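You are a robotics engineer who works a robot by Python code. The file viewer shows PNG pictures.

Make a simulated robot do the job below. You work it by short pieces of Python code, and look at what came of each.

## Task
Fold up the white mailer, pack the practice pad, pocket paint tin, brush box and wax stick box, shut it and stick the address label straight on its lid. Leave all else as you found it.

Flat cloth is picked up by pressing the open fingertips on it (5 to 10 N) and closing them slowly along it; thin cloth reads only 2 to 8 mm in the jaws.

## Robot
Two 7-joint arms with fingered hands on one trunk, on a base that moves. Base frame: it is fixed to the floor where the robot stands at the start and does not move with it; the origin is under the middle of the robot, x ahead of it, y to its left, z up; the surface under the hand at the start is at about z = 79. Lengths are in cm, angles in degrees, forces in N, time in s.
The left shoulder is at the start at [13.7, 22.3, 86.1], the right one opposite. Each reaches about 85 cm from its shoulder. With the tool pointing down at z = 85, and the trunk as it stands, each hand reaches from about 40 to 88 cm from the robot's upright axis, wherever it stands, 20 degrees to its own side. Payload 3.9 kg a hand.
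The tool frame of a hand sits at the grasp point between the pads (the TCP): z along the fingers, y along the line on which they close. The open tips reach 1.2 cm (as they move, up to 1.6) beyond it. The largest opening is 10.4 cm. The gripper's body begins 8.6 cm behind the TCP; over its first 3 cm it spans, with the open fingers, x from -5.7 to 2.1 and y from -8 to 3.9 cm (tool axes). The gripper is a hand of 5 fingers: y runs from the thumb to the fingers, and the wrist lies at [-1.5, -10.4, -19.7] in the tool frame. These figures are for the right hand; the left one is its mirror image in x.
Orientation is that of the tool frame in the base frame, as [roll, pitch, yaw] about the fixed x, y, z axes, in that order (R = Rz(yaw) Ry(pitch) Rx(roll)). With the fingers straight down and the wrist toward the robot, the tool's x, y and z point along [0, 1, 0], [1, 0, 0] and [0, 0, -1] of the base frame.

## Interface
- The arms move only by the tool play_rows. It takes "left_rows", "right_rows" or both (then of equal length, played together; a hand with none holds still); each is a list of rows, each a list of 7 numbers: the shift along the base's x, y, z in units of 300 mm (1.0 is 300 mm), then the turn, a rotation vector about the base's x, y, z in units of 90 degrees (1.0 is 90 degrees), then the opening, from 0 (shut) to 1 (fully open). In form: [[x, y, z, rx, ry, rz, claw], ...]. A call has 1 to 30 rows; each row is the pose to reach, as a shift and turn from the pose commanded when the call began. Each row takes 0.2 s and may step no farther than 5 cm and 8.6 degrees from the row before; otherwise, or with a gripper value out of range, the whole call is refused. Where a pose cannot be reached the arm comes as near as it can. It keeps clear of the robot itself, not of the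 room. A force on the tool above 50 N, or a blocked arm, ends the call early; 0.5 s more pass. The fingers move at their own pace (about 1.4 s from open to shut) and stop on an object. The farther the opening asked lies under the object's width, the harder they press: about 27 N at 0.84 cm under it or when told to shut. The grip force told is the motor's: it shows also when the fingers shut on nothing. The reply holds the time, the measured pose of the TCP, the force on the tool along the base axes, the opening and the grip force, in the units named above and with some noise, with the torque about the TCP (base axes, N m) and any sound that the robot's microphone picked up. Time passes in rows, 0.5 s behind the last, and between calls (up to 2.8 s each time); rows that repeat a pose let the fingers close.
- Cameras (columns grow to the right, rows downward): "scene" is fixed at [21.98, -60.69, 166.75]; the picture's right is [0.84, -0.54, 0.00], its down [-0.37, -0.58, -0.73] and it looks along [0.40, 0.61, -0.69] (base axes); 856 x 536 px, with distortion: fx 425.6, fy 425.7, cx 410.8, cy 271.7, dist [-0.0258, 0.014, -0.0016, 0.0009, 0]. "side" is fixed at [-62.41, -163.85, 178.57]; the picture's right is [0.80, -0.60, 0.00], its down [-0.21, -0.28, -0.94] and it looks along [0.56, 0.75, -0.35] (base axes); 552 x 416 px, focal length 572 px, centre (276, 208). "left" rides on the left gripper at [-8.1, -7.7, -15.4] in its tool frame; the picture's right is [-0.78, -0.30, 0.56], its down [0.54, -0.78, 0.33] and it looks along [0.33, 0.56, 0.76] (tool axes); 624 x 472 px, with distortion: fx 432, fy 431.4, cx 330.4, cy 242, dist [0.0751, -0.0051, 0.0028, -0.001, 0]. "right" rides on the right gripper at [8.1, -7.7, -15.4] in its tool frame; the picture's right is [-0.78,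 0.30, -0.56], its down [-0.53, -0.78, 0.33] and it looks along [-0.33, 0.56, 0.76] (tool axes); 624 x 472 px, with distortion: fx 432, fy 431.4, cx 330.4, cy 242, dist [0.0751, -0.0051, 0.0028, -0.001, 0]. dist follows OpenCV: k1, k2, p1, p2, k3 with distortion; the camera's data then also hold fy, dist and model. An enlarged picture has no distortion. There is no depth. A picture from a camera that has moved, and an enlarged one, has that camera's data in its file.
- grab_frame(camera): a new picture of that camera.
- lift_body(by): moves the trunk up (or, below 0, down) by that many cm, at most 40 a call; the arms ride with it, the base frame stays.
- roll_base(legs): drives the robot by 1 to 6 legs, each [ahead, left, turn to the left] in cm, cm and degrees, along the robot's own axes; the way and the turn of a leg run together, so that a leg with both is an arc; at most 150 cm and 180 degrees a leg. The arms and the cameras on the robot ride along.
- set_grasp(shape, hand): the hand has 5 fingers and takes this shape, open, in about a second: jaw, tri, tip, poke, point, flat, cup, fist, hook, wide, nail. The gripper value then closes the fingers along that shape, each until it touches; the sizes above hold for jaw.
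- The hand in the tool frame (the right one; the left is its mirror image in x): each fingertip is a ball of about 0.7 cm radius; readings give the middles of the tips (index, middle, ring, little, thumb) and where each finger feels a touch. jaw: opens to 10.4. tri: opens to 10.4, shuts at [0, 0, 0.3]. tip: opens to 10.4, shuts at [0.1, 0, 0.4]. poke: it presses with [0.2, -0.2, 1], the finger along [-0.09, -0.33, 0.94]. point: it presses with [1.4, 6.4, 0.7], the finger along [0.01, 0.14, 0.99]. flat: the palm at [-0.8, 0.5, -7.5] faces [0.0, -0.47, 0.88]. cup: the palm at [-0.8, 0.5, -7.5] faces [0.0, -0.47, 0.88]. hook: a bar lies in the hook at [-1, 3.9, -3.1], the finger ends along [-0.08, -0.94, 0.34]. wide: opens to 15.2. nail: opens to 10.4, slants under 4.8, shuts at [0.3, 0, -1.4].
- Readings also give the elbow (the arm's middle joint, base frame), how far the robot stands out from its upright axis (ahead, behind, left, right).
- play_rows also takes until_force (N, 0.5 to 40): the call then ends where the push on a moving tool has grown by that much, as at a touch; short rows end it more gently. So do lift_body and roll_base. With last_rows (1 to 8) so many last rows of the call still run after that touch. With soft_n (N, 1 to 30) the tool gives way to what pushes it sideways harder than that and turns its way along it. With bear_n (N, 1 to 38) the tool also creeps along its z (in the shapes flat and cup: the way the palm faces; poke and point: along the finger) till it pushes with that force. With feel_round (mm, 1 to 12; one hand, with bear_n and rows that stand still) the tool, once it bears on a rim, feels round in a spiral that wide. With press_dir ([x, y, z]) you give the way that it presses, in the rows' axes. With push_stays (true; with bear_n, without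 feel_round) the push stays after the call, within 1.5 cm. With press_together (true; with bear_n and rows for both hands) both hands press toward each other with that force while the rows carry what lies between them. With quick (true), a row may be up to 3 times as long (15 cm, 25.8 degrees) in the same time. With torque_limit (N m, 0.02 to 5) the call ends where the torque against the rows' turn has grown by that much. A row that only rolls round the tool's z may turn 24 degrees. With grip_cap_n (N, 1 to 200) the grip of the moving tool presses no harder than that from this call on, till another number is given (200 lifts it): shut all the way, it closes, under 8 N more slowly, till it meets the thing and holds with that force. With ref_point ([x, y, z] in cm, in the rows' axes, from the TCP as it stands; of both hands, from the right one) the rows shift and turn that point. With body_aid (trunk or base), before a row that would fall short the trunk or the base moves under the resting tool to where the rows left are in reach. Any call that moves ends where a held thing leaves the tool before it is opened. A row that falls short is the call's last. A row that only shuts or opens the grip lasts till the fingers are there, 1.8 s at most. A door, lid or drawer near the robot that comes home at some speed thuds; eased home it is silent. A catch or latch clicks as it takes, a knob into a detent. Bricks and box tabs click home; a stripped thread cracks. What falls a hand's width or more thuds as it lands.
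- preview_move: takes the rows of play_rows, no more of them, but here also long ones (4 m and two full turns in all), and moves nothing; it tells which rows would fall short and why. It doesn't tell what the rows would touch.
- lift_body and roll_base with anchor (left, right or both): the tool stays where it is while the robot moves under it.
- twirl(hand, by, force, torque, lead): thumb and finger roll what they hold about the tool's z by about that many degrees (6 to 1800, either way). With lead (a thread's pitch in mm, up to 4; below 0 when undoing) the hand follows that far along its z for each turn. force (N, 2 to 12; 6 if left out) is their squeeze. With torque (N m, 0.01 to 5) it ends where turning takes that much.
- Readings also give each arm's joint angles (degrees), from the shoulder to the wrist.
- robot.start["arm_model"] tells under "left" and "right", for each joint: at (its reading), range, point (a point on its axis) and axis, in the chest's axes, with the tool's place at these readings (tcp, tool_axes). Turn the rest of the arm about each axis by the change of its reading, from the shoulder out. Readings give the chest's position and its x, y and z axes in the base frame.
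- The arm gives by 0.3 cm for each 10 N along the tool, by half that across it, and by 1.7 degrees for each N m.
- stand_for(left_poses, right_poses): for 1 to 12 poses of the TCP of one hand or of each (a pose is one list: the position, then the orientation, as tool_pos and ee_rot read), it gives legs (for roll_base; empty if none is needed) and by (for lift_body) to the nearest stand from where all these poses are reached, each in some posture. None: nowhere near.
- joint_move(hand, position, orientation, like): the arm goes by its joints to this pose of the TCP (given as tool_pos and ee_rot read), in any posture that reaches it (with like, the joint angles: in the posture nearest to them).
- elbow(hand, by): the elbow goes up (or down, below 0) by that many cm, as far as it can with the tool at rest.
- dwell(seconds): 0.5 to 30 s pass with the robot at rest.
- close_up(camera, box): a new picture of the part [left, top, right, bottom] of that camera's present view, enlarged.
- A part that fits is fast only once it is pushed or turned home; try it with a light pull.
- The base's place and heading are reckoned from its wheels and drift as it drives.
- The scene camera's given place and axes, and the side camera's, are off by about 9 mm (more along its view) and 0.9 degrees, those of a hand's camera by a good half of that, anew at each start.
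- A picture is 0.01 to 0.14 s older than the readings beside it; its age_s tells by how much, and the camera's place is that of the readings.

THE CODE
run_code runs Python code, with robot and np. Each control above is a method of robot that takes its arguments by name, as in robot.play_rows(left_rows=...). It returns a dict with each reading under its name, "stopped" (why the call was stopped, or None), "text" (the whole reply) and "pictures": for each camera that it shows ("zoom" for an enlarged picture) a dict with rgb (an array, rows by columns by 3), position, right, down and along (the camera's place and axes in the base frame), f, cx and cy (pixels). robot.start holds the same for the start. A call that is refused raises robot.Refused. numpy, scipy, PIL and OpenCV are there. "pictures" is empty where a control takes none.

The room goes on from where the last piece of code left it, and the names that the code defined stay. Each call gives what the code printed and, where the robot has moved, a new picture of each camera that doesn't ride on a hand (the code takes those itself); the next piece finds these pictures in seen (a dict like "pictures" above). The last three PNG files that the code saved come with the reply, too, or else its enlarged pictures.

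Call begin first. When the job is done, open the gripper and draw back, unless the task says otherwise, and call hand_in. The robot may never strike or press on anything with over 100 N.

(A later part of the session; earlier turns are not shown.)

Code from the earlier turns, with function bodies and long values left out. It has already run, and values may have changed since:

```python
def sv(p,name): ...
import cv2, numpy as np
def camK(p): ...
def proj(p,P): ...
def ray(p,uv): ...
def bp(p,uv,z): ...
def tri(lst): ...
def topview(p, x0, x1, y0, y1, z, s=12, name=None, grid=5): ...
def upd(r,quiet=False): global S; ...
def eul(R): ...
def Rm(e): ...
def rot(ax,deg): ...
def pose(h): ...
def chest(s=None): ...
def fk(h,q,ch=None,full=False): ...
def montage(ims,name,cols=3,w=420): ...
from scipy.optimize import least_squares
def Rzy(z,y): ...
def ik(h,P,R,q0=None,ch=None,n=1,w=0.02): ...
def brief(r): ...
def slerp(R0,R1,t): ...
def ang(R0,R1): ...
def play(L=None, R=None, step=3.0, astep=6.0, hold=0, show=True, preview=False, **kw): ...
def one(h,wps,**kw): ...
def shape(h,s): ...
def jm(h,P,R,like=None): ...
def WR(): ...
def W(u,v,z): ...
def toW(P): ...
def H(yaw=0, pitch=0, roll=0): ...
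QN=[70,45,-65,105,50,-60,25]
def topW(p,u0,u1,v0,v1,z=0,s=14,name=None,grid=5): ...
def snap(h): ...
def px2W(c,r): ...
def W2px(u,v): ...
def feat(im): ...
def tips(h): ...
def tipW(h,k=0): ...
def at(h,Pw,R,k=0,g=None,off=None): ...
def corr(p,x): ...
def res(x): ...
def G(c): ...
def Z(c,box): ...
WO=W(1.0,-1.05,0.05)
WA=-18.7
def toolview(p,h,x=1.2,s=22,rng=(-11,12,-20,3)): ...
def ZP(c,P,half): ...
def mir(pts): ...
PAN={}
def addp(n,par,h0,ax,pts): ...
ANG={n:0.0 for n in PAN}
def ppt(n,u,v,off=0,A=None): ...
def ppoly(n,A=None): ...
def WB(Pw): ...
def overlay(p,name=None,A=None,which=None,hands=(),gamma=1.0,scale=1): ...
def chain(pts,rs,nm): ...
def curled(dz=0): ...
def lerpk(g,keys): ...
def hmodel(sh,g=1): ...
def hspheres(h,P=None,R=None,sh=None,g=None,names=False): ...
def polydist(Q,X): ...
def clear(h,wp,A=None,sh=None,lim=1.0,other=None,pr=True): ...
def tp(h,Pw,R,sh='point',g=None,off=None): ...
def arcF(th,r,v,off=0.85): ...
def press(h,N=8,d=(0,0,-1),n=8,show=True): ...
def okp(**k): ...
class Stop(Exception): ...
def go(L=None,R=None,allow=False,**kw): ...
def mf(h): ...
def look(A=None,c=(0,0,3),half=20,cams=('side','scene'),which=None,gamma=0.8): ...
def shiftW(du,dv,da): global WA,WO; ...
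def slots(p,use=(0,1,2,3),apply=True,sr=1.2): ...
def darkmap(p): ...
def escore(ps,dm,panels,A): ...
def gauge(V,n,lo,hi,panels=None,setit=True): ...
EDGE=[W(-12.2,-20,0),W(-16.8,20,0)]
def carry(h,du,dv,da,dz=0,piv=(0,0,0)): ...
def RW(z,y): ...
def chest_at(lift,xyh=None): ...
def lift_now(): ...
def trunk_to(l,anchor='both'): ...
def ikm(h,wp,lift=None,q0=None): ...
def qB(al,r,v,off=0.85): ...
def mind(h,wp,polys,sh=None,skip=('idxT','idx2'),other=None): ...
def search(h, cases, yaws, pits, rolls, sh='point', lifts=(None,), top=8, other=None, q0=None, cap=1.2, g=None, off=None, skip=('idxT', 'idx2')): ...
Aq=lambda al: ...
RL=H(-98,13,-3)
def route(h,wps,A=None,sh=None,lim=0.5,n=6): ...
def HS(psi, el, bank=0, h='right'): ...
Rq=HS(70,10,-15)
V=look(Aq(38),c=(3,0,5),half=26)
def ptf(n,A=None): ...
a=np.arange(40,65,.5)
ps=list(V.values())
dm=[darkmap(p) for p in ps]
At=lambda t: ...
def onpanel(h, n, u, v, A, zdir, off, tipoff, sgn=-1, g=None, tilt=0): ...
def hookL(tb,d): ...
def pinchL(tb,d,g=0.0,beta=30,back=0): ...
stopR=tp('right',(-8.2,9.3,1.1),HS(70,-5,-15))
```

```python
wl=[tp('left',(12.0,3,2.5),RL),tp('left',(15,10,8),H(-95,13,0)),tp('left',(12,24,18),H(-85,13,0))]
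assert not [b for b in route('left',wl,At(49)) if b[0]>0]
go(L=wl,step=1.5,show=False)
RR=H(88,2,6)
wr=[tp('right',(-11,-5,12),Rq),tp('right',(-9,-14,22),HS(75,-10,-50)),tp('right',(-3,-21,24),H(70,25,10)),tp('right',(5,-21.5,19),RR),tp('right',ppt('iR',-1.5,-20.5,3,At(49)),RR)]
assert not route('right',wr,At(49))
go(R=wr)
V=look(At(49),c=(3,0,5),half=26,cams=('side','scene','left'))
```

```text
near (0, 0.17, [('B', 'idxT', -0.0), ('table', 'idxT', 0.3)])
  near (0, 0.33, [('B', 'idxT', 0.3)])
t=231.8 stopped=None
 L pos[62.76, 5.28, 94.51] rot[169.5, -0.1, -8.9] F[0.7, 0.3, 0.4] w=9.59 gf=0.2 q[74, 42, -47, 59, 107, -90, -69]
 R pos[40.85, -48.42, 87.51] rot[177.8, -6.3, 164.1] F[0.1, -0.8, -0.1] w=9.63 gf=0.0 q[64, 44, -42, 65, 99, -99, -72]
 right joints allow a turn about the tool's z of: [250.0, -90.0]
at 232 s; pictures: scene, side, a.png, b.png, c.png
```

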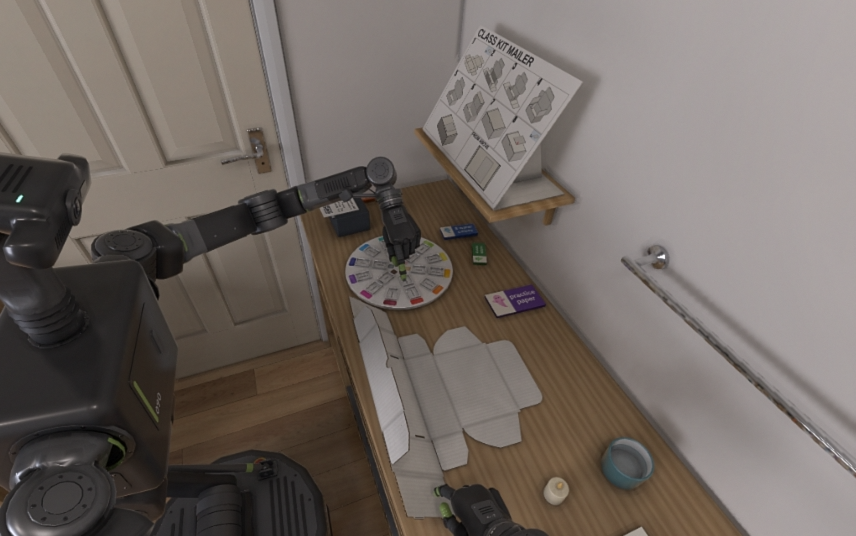

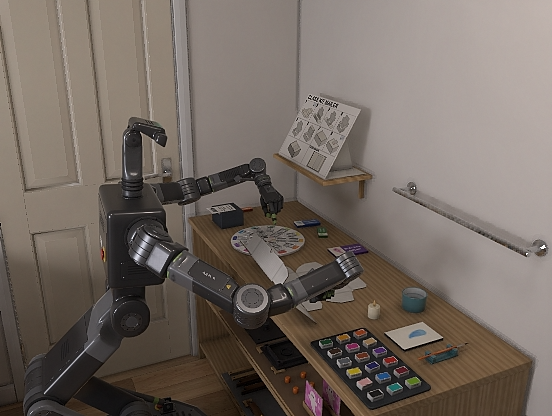

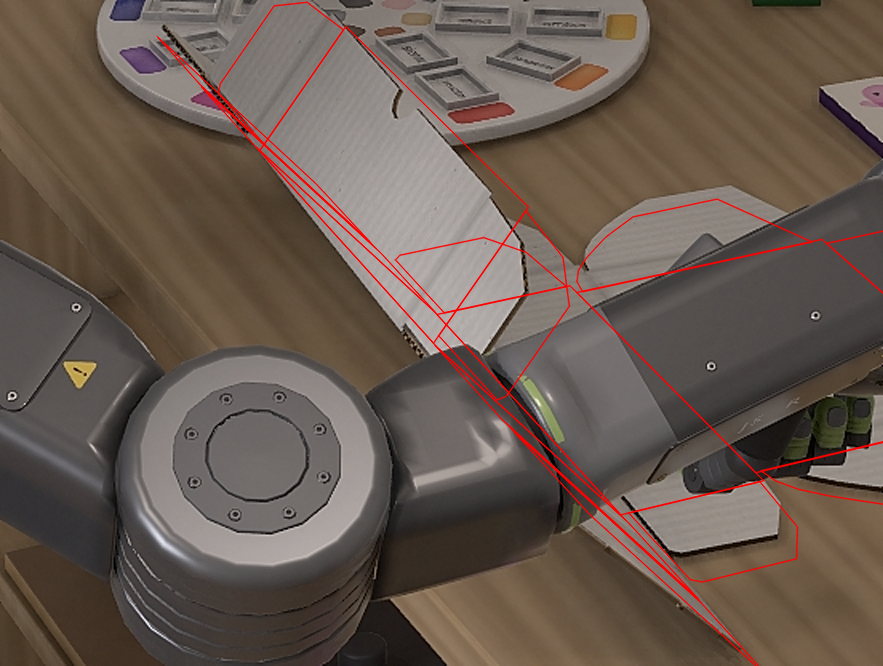

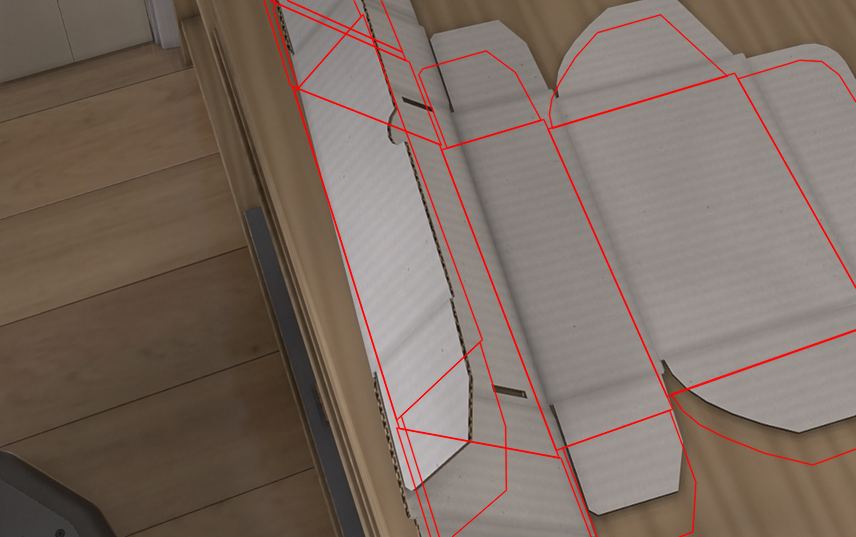

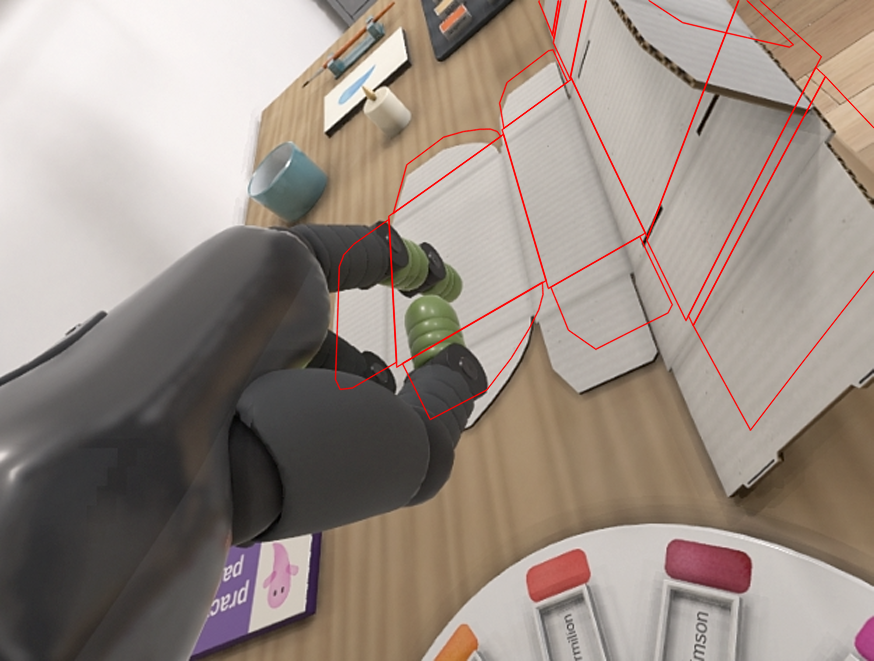

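```python
def fitpts(obsl,free=(),A=None,pose3=True,apply=True):
    # obsl: (picture, panel, (u,v), (px,py)); free: angle names
    A=dict(A or {}); x0=np.r_[0,0,0,[A.get(n,ANG.get(n,0)) for n in free]]
    def f(x):
        B={**A,**dict(zip(free,x[3:]))}; o=[]
        for p,n,uv,px in obsl:
            X=rot([0,0,1],x[2]+1e-9)@ppt(n,*uv,0,B)+[x[0],x[1],0]; P=W(*X)
            o+=list((proj(p,P)[0]-px)/p['f']*np.linalg.norm(P-p['position']))
        return np.r_[o,x[:3]*(1e-4 if pose3 else 100)]
    s=least_squares(f,x0); print('fit',s.x,'res',np.abs(s.fun[:-3]).max().round(2))
    if apply:
        shiftW(*s.x[:3])
        for n,a in zip(free,s.x[3:]):
            if n in ANG: ANG[n]=float(a)
    return s.x
p=V['scene']
x=fitpts([(p,'eBR',(7.9,-17.2),(598,514)),(p,'eBR',(12.6,-17.2),(678,490)),(p,'eBL',(7.9,17.2),(437,34)),(p,'eBL',(12.6,17.2),(498,20)),(p,'wR',(20.6,-16.1),(800,431)),(p,'base',(-3.77,-10.17),(510,392)),(p,'base',(-3.77,10.17),(418,104))],free=('B',),A={'root':'B','B':49})
t0=ANG['B']; At=lambda t:{'B':t0,'root':'B','tilt':t}
V=look(At(t0),c=(3,0,5),half=26,cams=('scene','left','right'))
```

```text
fit [ 0.99  1.63 -1.15 67.92] res 3.05
at 232 s; pictures: a.png, b.png, c.png
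```

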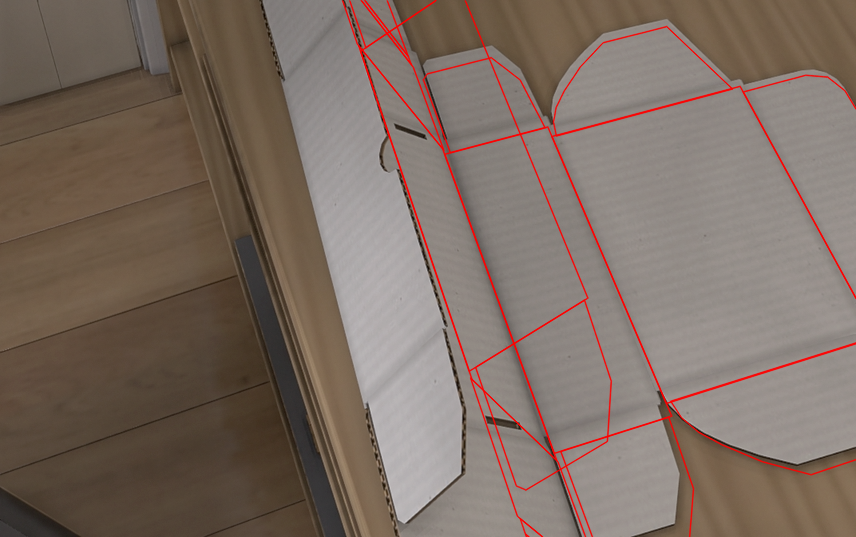

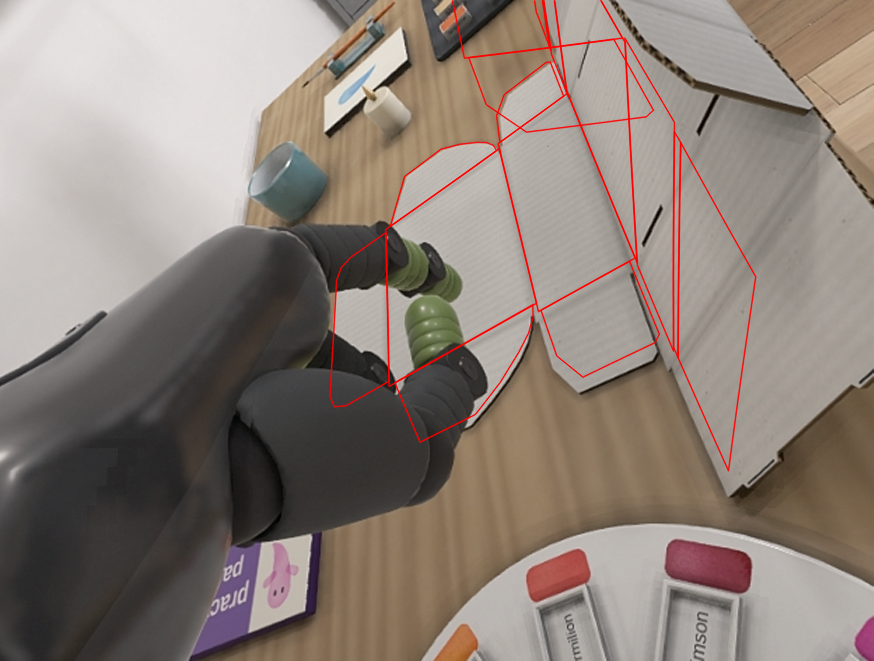

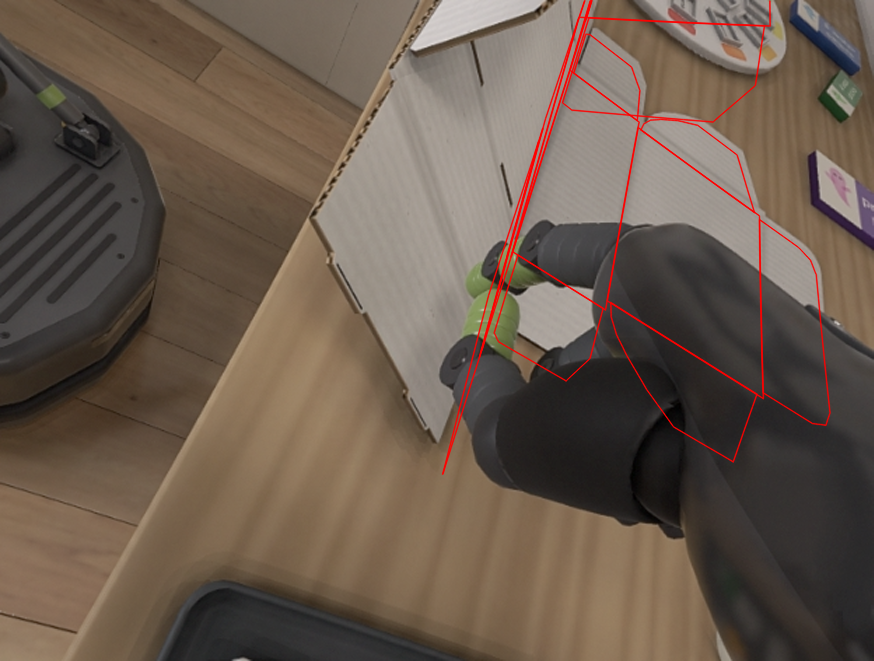

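```python
p=V['scene']
x=fitpts([(p,'eBR',(12.6,-17.2),(675,524)),(p,'eBR',(13.9,-14.8),(679,474)),(p,'eBL',(7.9,17.2),(431,60)),(p,'eBL',(12.6,17.2),(491,45)),(p,'wR',(20.6,-16.1),(796,463)),(p,'wL',(20.6,16.1),(603,33)),(p,'wL',(25.5,16.1),(667,19)),(p,'base',(3.77,-10.17),(503,423)),(p,'base',(3.77,10.17),(410,131)),(p,'eFR',(-7.9,-17.2),(403,523)),(p,'eFR',(-12.6,-17.2),(464,472))],free=('B','F'),A={'root':'B','B':49})
t0=ANG['B']; print(WO,WA,[toW(e) for e in EDGE])
V=look(At(t0),c=(3,0,5),half=26,cams=('scene','left','right'))
```

```text
fit [-0.03  1.34 -1.57 44.03 83.79] res 0.19
[ 44.51 -18.56  79.05] -16.631768045247856 [array([ -3.57, -23.16,   0.  ]), array([-7.36, 16.92,  0.  ])]
at 232 s; pictures: a.png, b.png, c.png
```

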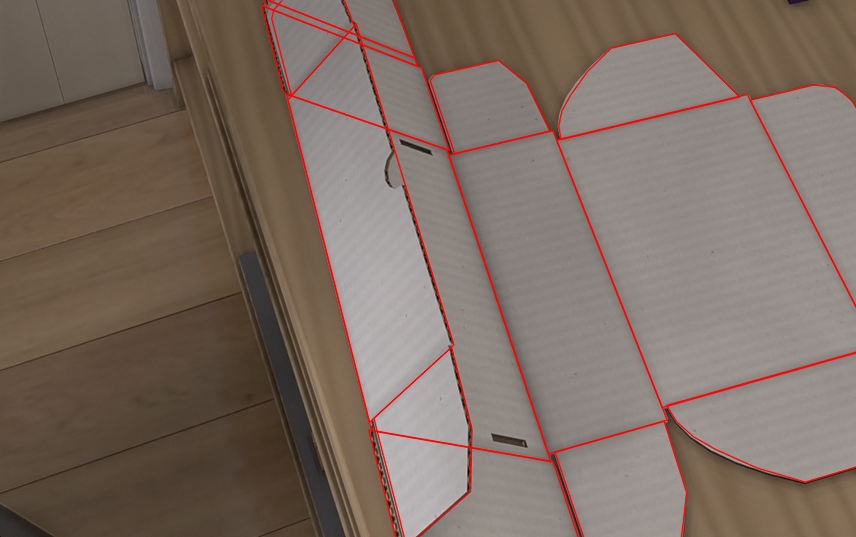

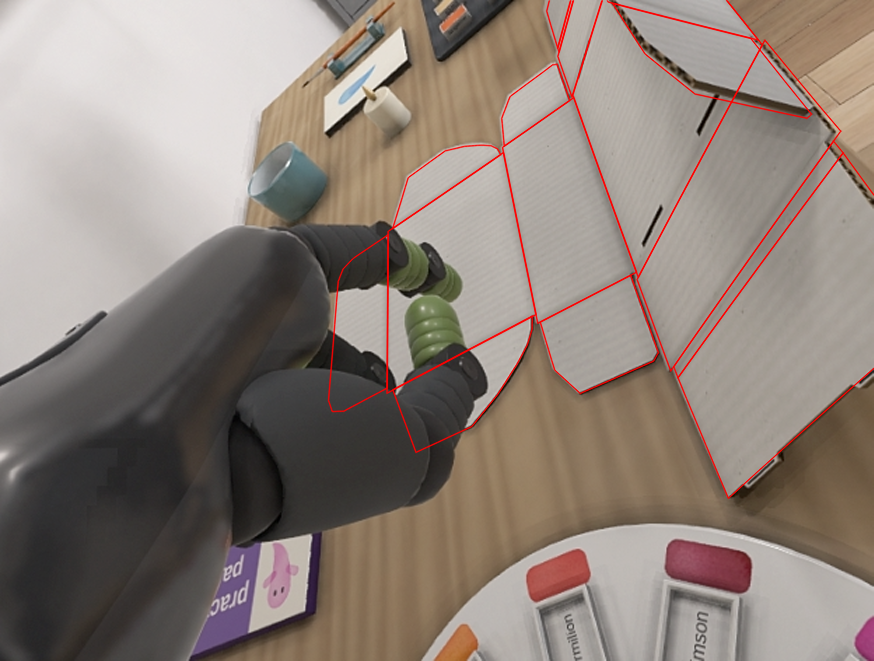

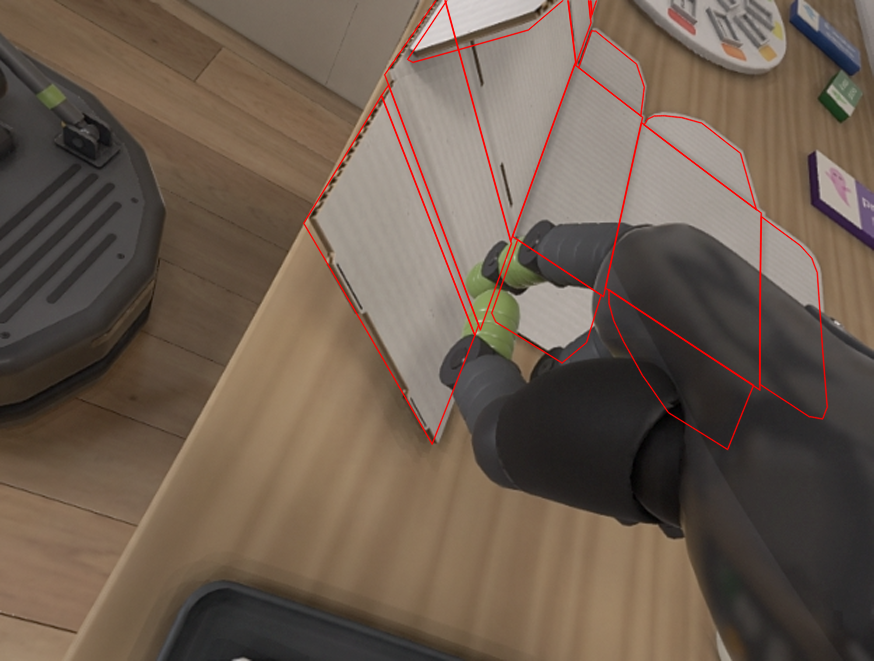

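```python
RR=H(88,2,3)
wr=[tp('right',ppt('iR',-0.2,-20.3,2.5,At(t0)),RR)]+[tp('right',ppt('iR',-0.2,-20.3,0.85,At(t)),RR) for t in (44,35,25,15,6,2)]
route('right',wr[:1],At(t0))
go(R=wr,step=0.7,hold=1,show=False)
press('right',5,n=6); print(tipW('right'))
V=look({'B':40},c=(5,0,7),half=28,cams=('scene','side','left'))
```

```text
t=237.5 stopped=None
 L pos[62.74, 5.29, 94.5] rot[169.5, -0.1, -8.9] F[-0.5, 0.3, -0.4] w=9.59 gf=0.0 q[74, 42, -47, 59, 107, -90, -69]
 R pos[37.86, -44.5, 79.35] rot[177.4, -2.8, 161.3] F[-1.1, -2.0, 5.3] w=0.0 gf=0.1 q[48, 49, -42, 80, 99, -83, -70]
 left_mean force: [-0.07, -0.03, 0.29] | right_mean force: [-0.26, -1.05, 2.88] | right_touch: [[1.32, 6.28, 0.57], -, -, -, -] | right joints allow a turn about the tool's z of: [210.0, -120.0]
[ -0.08 -20.47   0.63]
at 238 s; pictures: scene, side, a.png, b.png, c.png
```

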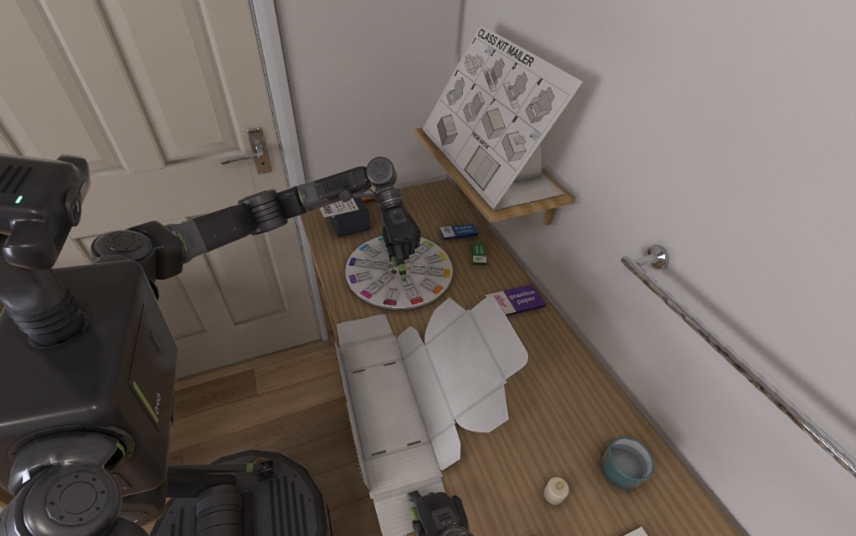

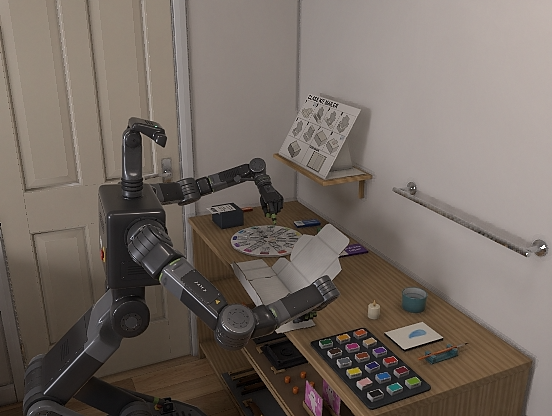

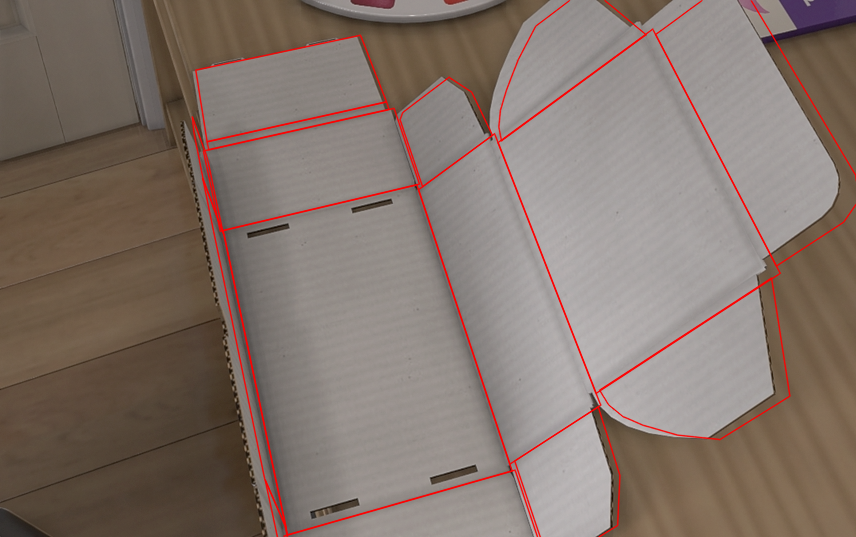

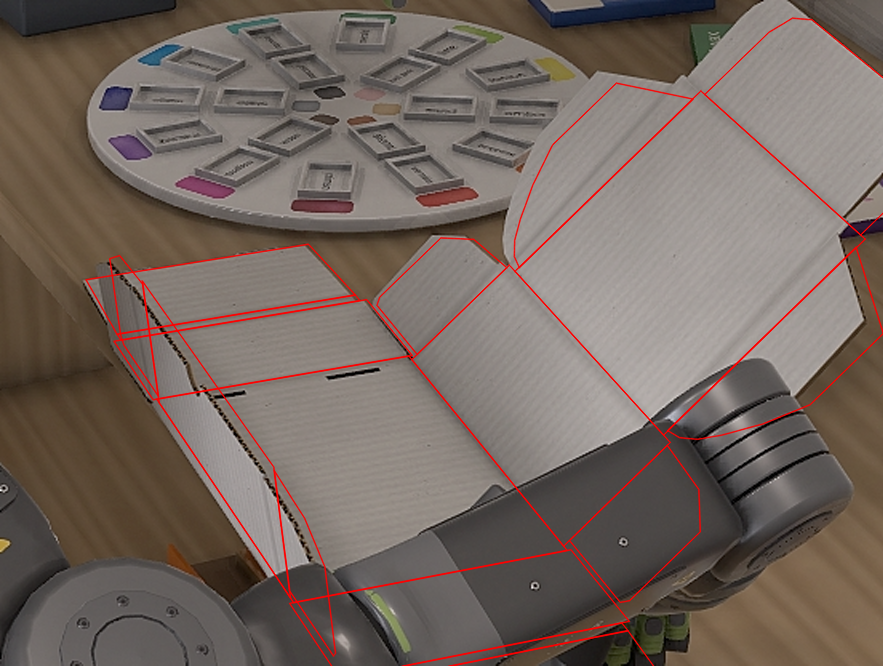

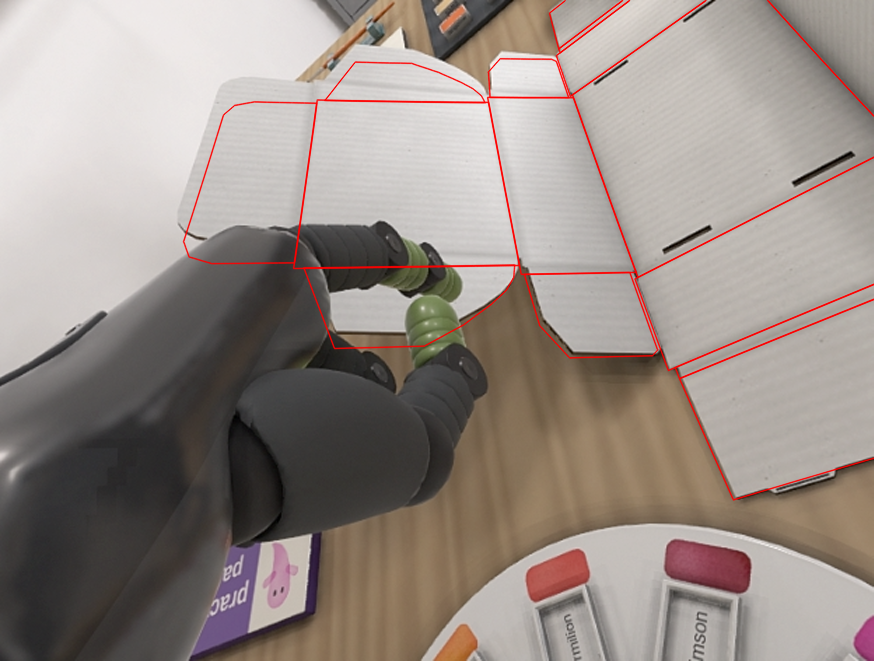

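```python
slots(V['scene']); p=V['scene']
fitpts([(p,'wR',(25.5,-16.1),(774,395)),(p,'eBR',(13.9,-14.8),(612,478)),(p,'eBL',(12.6,17.2),(442,77)),(V['side'],'wL',(25.5,16.1),(597/1.6,72/1.6))],free=('B','lid'),pose3=False)
gauge(V,'F',70,95,['F','eFL','eFR'])
shape('left','jaw')
tb,d=ANG['B'],ANG['lid']
wl=[pinchL(tb,d,0.4,back=10),pinchL(tb,d,0.4,back=0)]
route('left',wl)
go(L=wl[0],show=False)
r=go(L=wl[1],step=1,until_force=3)
V=look(c=(10,8,8),half=22,cams=('scene','side','left'),which=['base','B','lid','wL'])
```

```text
0 0.97 [-0.3 -0.1]; 1 0.92 [-0.3 -0.1]; 2 0.96 [-0.25 -0.1 ]; 3 0.88 [-0.3 -0.1]; shift [-0.29 -0.1 ] 0.06
fit [-0.   -0.   -0.   43.39  0.79] res 0.09
F -> 81.0 {'scene': (81.0, 16.5), 'side': (81.0, 23.1), 'left': (94.5, 0.2)}
PREVIEW: left hand would fall short: row 13, 14, 15, 16, 17, 18, 19, 20, 21 (row 13: the arm is stretched; short by 0.7 cm and 6.0 degrees; the last pose is in reach with the trunk moved by -20.0 cm; with body_aid the robot looks for a place from which the rows are in reach)
left 
Traceback (most recent call last):
  File "code52", line 9, in <module>
    go(L=wl[0],show=False)
    ~~^^^^^^^^^^^^^^^^^^^^
  File "code23", line 10, in go
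    if not okp(L=L,R=R): raise Stop('not in reach')
                         ^^^^^^^^^^^^^^^^^^^^^^^^^^
Stop: not in reach
at 239 s; pictures: scene, side
```

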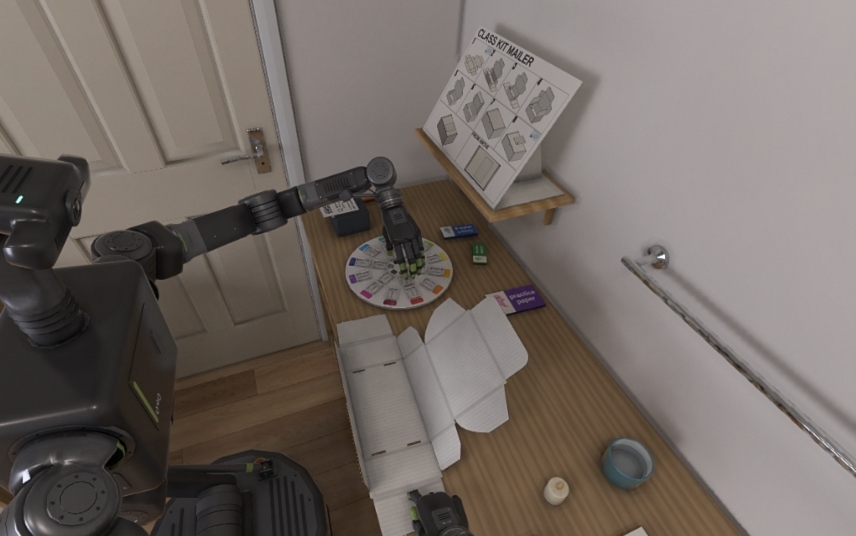

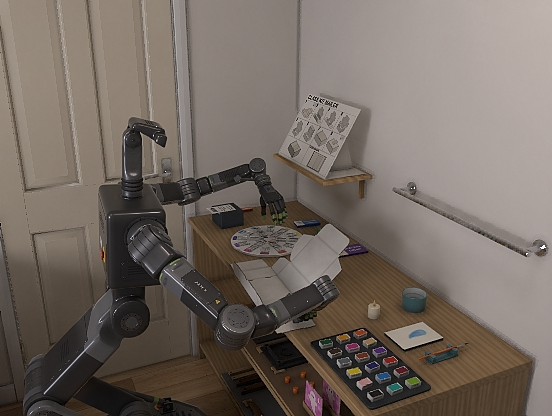

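```python
def shiftp(wp,dW,g=None): return (wp[0]+WR()@np.array(dW,float),wp[1],wp[2] if g is None else g)
pd=np.array([np.cos(np.radians(tb+d)),0,np.sin(np.radians(tb+d))])
w1=pinchL(tb,d,0.4); wl=[shiftp(w1,np.array([0,9,0])-3*pd),shiftp(w1,np.array([0,5,0])-1.5*pd),w1]
route('left',wl)
go(L=wl[0],show=False)
r=go(L=wl[1:],step=1,until_force=3)
V=look(c=(10,8,8),half=22,cams=('scene','side','left'),which=['base','B','lid','wL'])
```

```text
t=248.5 stopped=None
 L pos[64.43, -11.05, 88.95] rot[-115.4, 37.2, 124.9] F[0.5, 0.5, -0.1] w=4.28 gf=0.1 q[75, 24, -59, 40, 104, -76, 47]
 R pos[37.84, -44.41, 79.46] rot[177.5, -2.9, 161.4] F[0.5, -0.4, 4.3] w=9.6 gf=0.1 q[48, 50, -41, 81, 99, -83, -70]
 right_touch: [[1.3, 6.52, 0.55], -, -, -, -] | left joints allow a turn about the tool's z of: [60.0, -20.0]
at 249 s; pictures: scene, side, a.png, b.png, c.png
```

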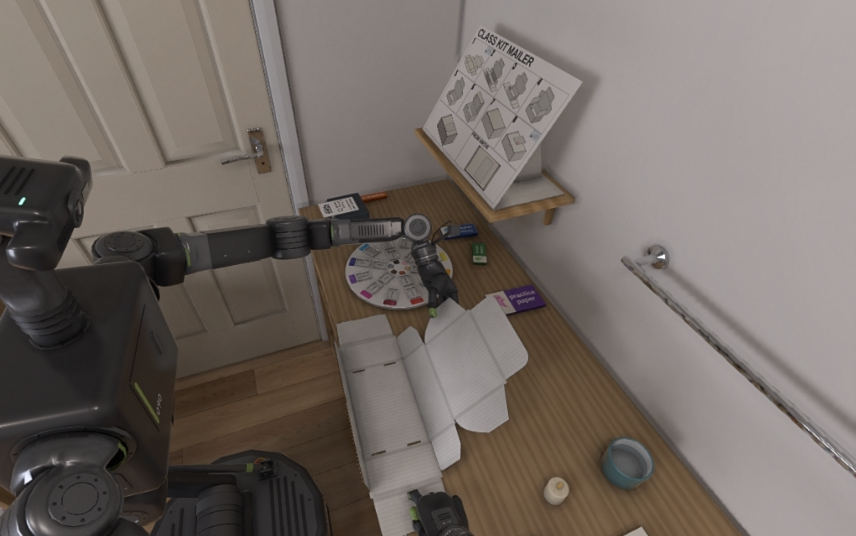

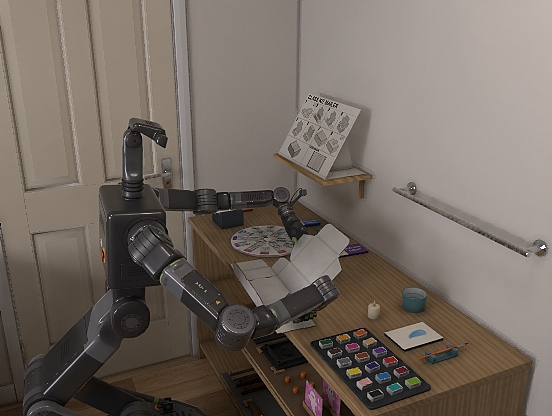

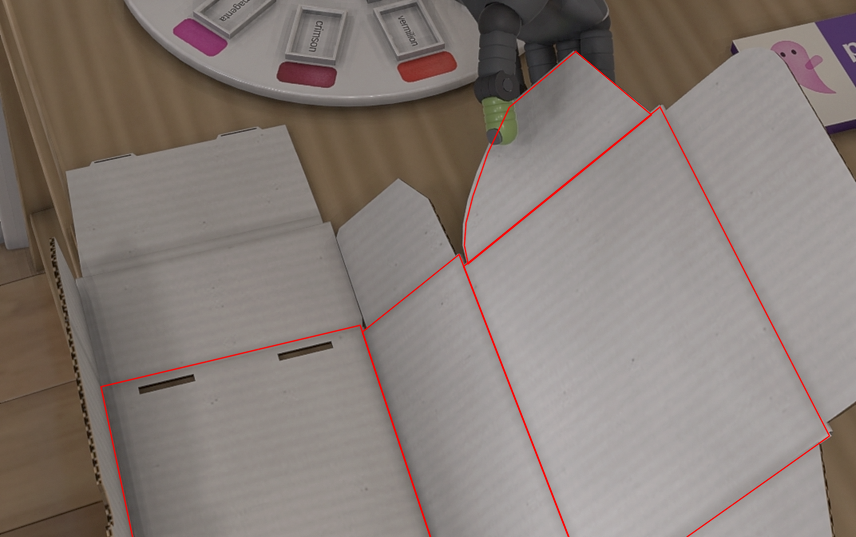

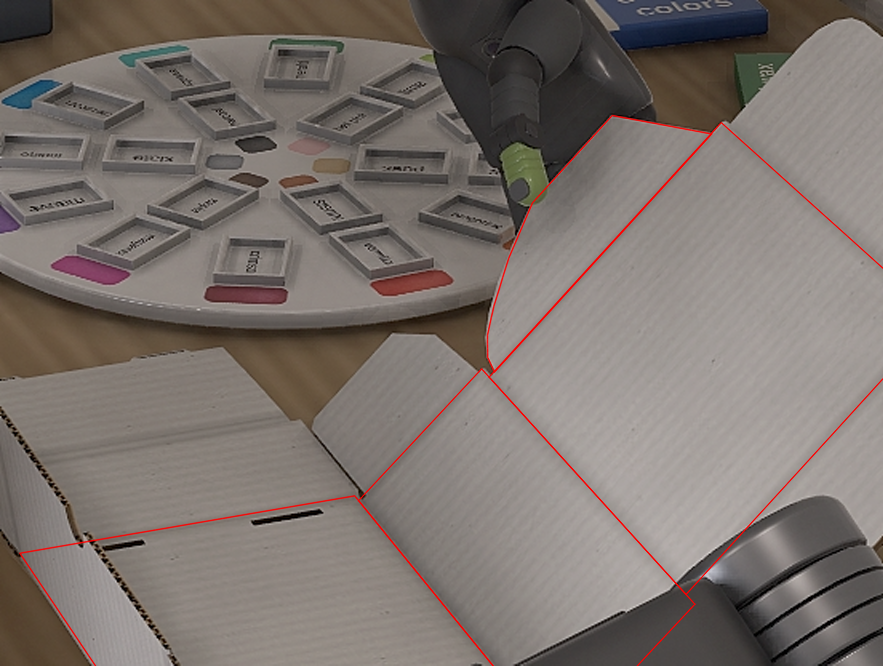

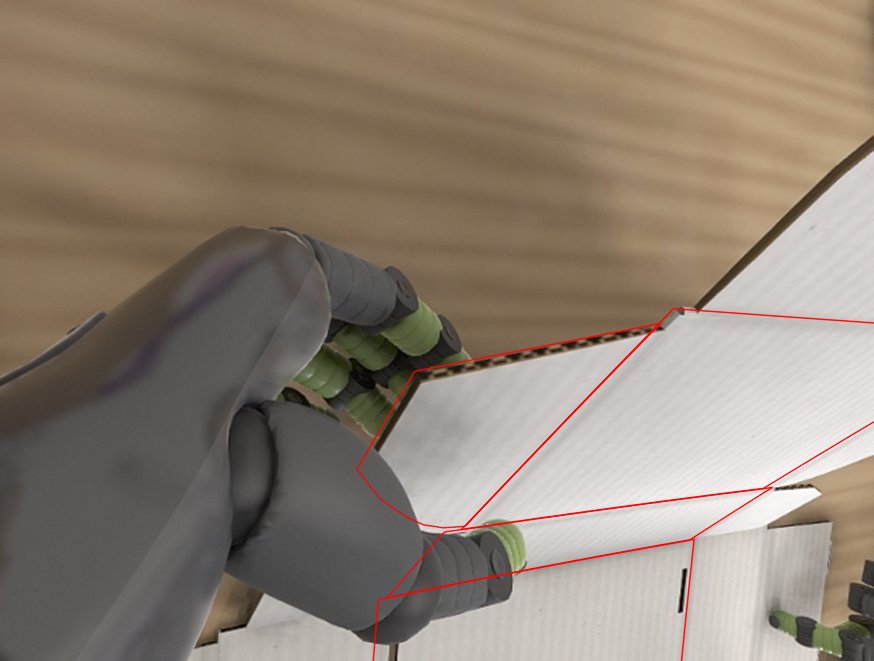

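```python
go(L=(None,None,0.0),hold=3,grip_cap_n=12)
Rs=HS(65,-5,-15)
stopR=tp('right',(-8.3,9.0,1.1),Rs); clear('right',stopR)
wr=[tp('right',(-0.5,-21,4),RR),tp('right',(-2,-23,14),H(80,10,3)),tp('right',(-9,-16,20),HS(80,-25,-60)),tp('right',(-13,-4,15),Rs),tp('right',(-12.5,6,5),Rs),tp('right',(-10,9,1.1),Rs)]
route('right',wr)
go(R=wr,show=False)
go(R=stopR,step=0.5,hold=2); print(tipW('right'))
V=look(c=(3,3,7),half=26,cams=('scene','side','right'))
```

```text
t=251.3 stopped=None
 L pos[64.44, -11.02, 88.94] rot[-115.6, 37.3, 124.8] F[-0.9, -0.1, -0.2] w=0.01 gf=12.3 q[75, 24, -59, 40, 104, -75, 47]
 R pos[37.85, -44.39, 79.5] rot[177.3, -2.9, 161.2] F[-0.5, 0.2, 4.3] w=0.0 gf=0.1 q[48, 50, -41, 81, 99, -83, -70]
 left_mean force: [0.16, 0.01, 0.09] | left_touch: [[-0.54, -0.17, 0.45], [1.14, -0.17, 0.18], [2.84, -0.22, 0.19], -, [0.0, -0.48, 0.12]] | right_mean force: [-0.02, 0.43, 4.9] | right_touch: [[1.33, 6.31, 0.53], -, -, -, -] | left joints allow a turn about the tool's z of: [60.0, -20.0]
[('base', 'idxT', 0.7), ('F', 'idxT', 0.2)]
  near (0, 0.17, [('iR', 'idxT', 0.4)])
t=261.6 stopped=None
 L pos[64.55, -10.95, 89.02] rot[-115.5, 37.2, 124.7] F[0.7, 0.2, -0.1] w=0.01 gf=11.7 q[75, 24, -59, 39, 104, -76, 46]
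 R pos[34.25, -3.88, 77.15] rot[109.8, -74.1, 119.6] F[-0.1, 0.1, -0.1] w=0.0 gf=0.0 q[-8, 12, -52, 100, 62, 27, 10]
 left_mean force: [0.17, -0.12, -0.03] | left_touch: [[-0.61, -0.22, 0.33], [0.99, -0.14, 0.23], [2.73, -0.14, 0.02], -, [-0.01, -0.55, 0.1]] | right_mean force: [0.19, -0.41, -0.21] | right joints allow a turn about the tool's z of: [10.0, -360.0]
[-8.45  9.13  1.03]
at 262 s; pictures: scene, side, a.png, b.png, c.png
```

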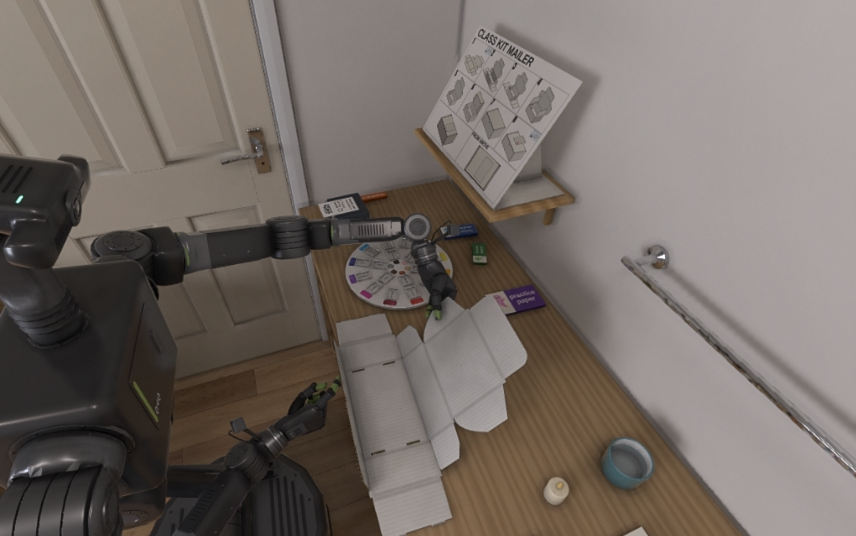

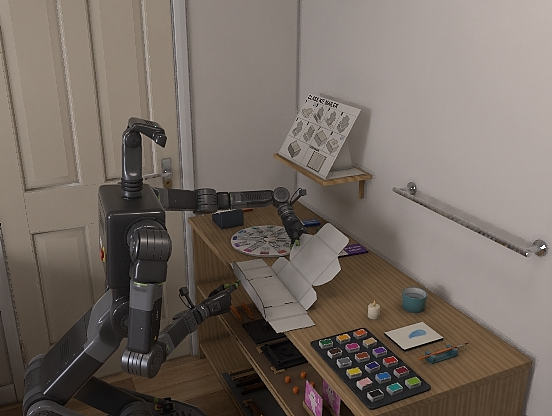

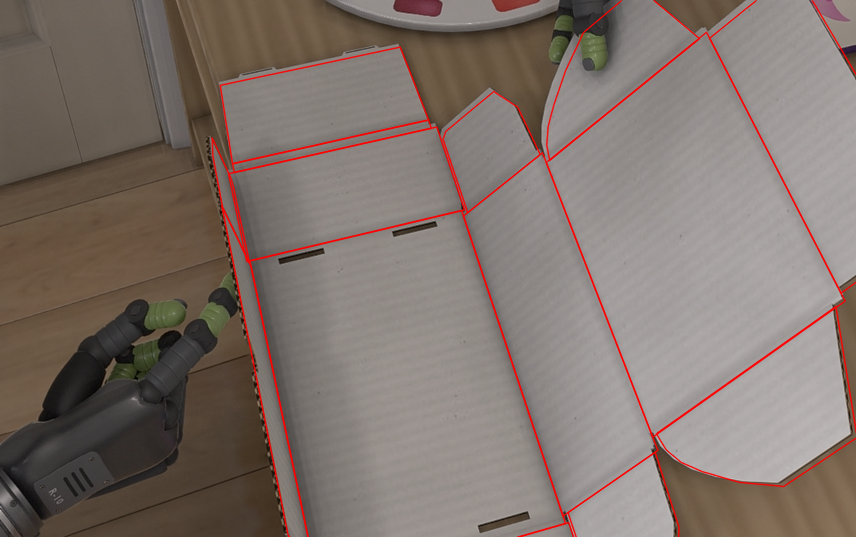

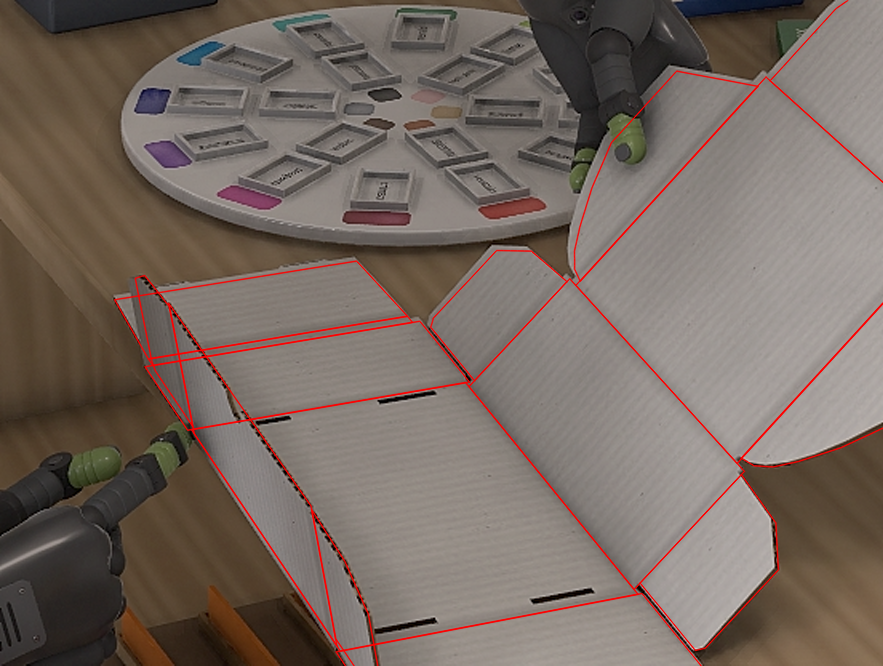

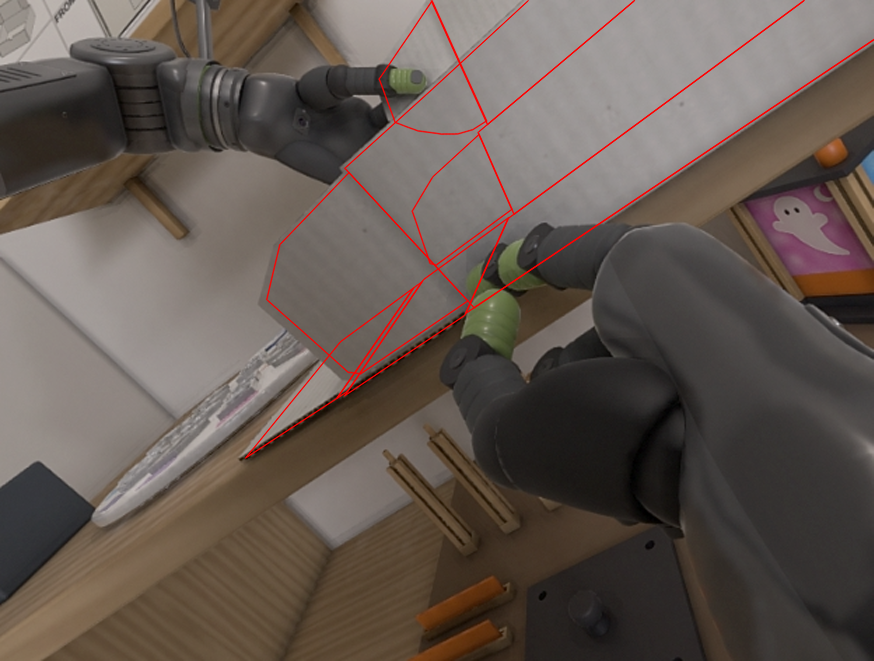

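```python
slots(V['scene'],use=(0,1,2))
go(R=tp('right',(-8.1,9.3,1.1),Rs),step=0.5,show=False)
go(L=[pinchL(a,b) for a,b in [(50,4),(58,8),(66,10),(74,11),(82,11)]],step=0.6,astep=3,hold=3); print(mf('left'),mf('right'))
V=look({'B':82,'lid':11},c=(3,3,9),half=28,cams=('scene','side'))
```

```text
0 0.96 [-0.05  0.2 ]; 1 0.94 [-0.1  0.2]; 2 0.72 [0.  0.2]; shift [-0.07  0.2 ] 0.0
t=267.5 stopped=None
 L pos[55.38, -7.93, 93.2] rot[173.5, 60.0, 68.3] F[2.5, 0.0, 2.2] w=0.04 gf=12.2 q[51, 54, -52, 103, 83, -28, 51]
 R pos[34.68, -3.6, 77.14] rot[106.9, -74.0, 121.7] F[-0.3, -0.1, -0.5] w=0.0 gf=0.0 q[-7, 11, -53, 98, 62, 29, 12]
 left_mean force: [1.65, 0.12, 1.29] | left_touch: [[-0.42, -0.12, 0.52], [0.99, -0.2, 0.26], [2.71, -0.34, -0.03], -, [0.01, -0.41, 0.29]] | right_mean force: [-1.3, -0.27, -0.68] | right_touch: [[1.06, 7.05, 0.47], -, -, -, -] | left joints allow a turn about the tool's z of: [0.0, -160.0]
[1.55 0.59 1.29] [-1.17 -0.63 -0.68]
at 268 s; pictures: scene, side, a.png, b.png
```

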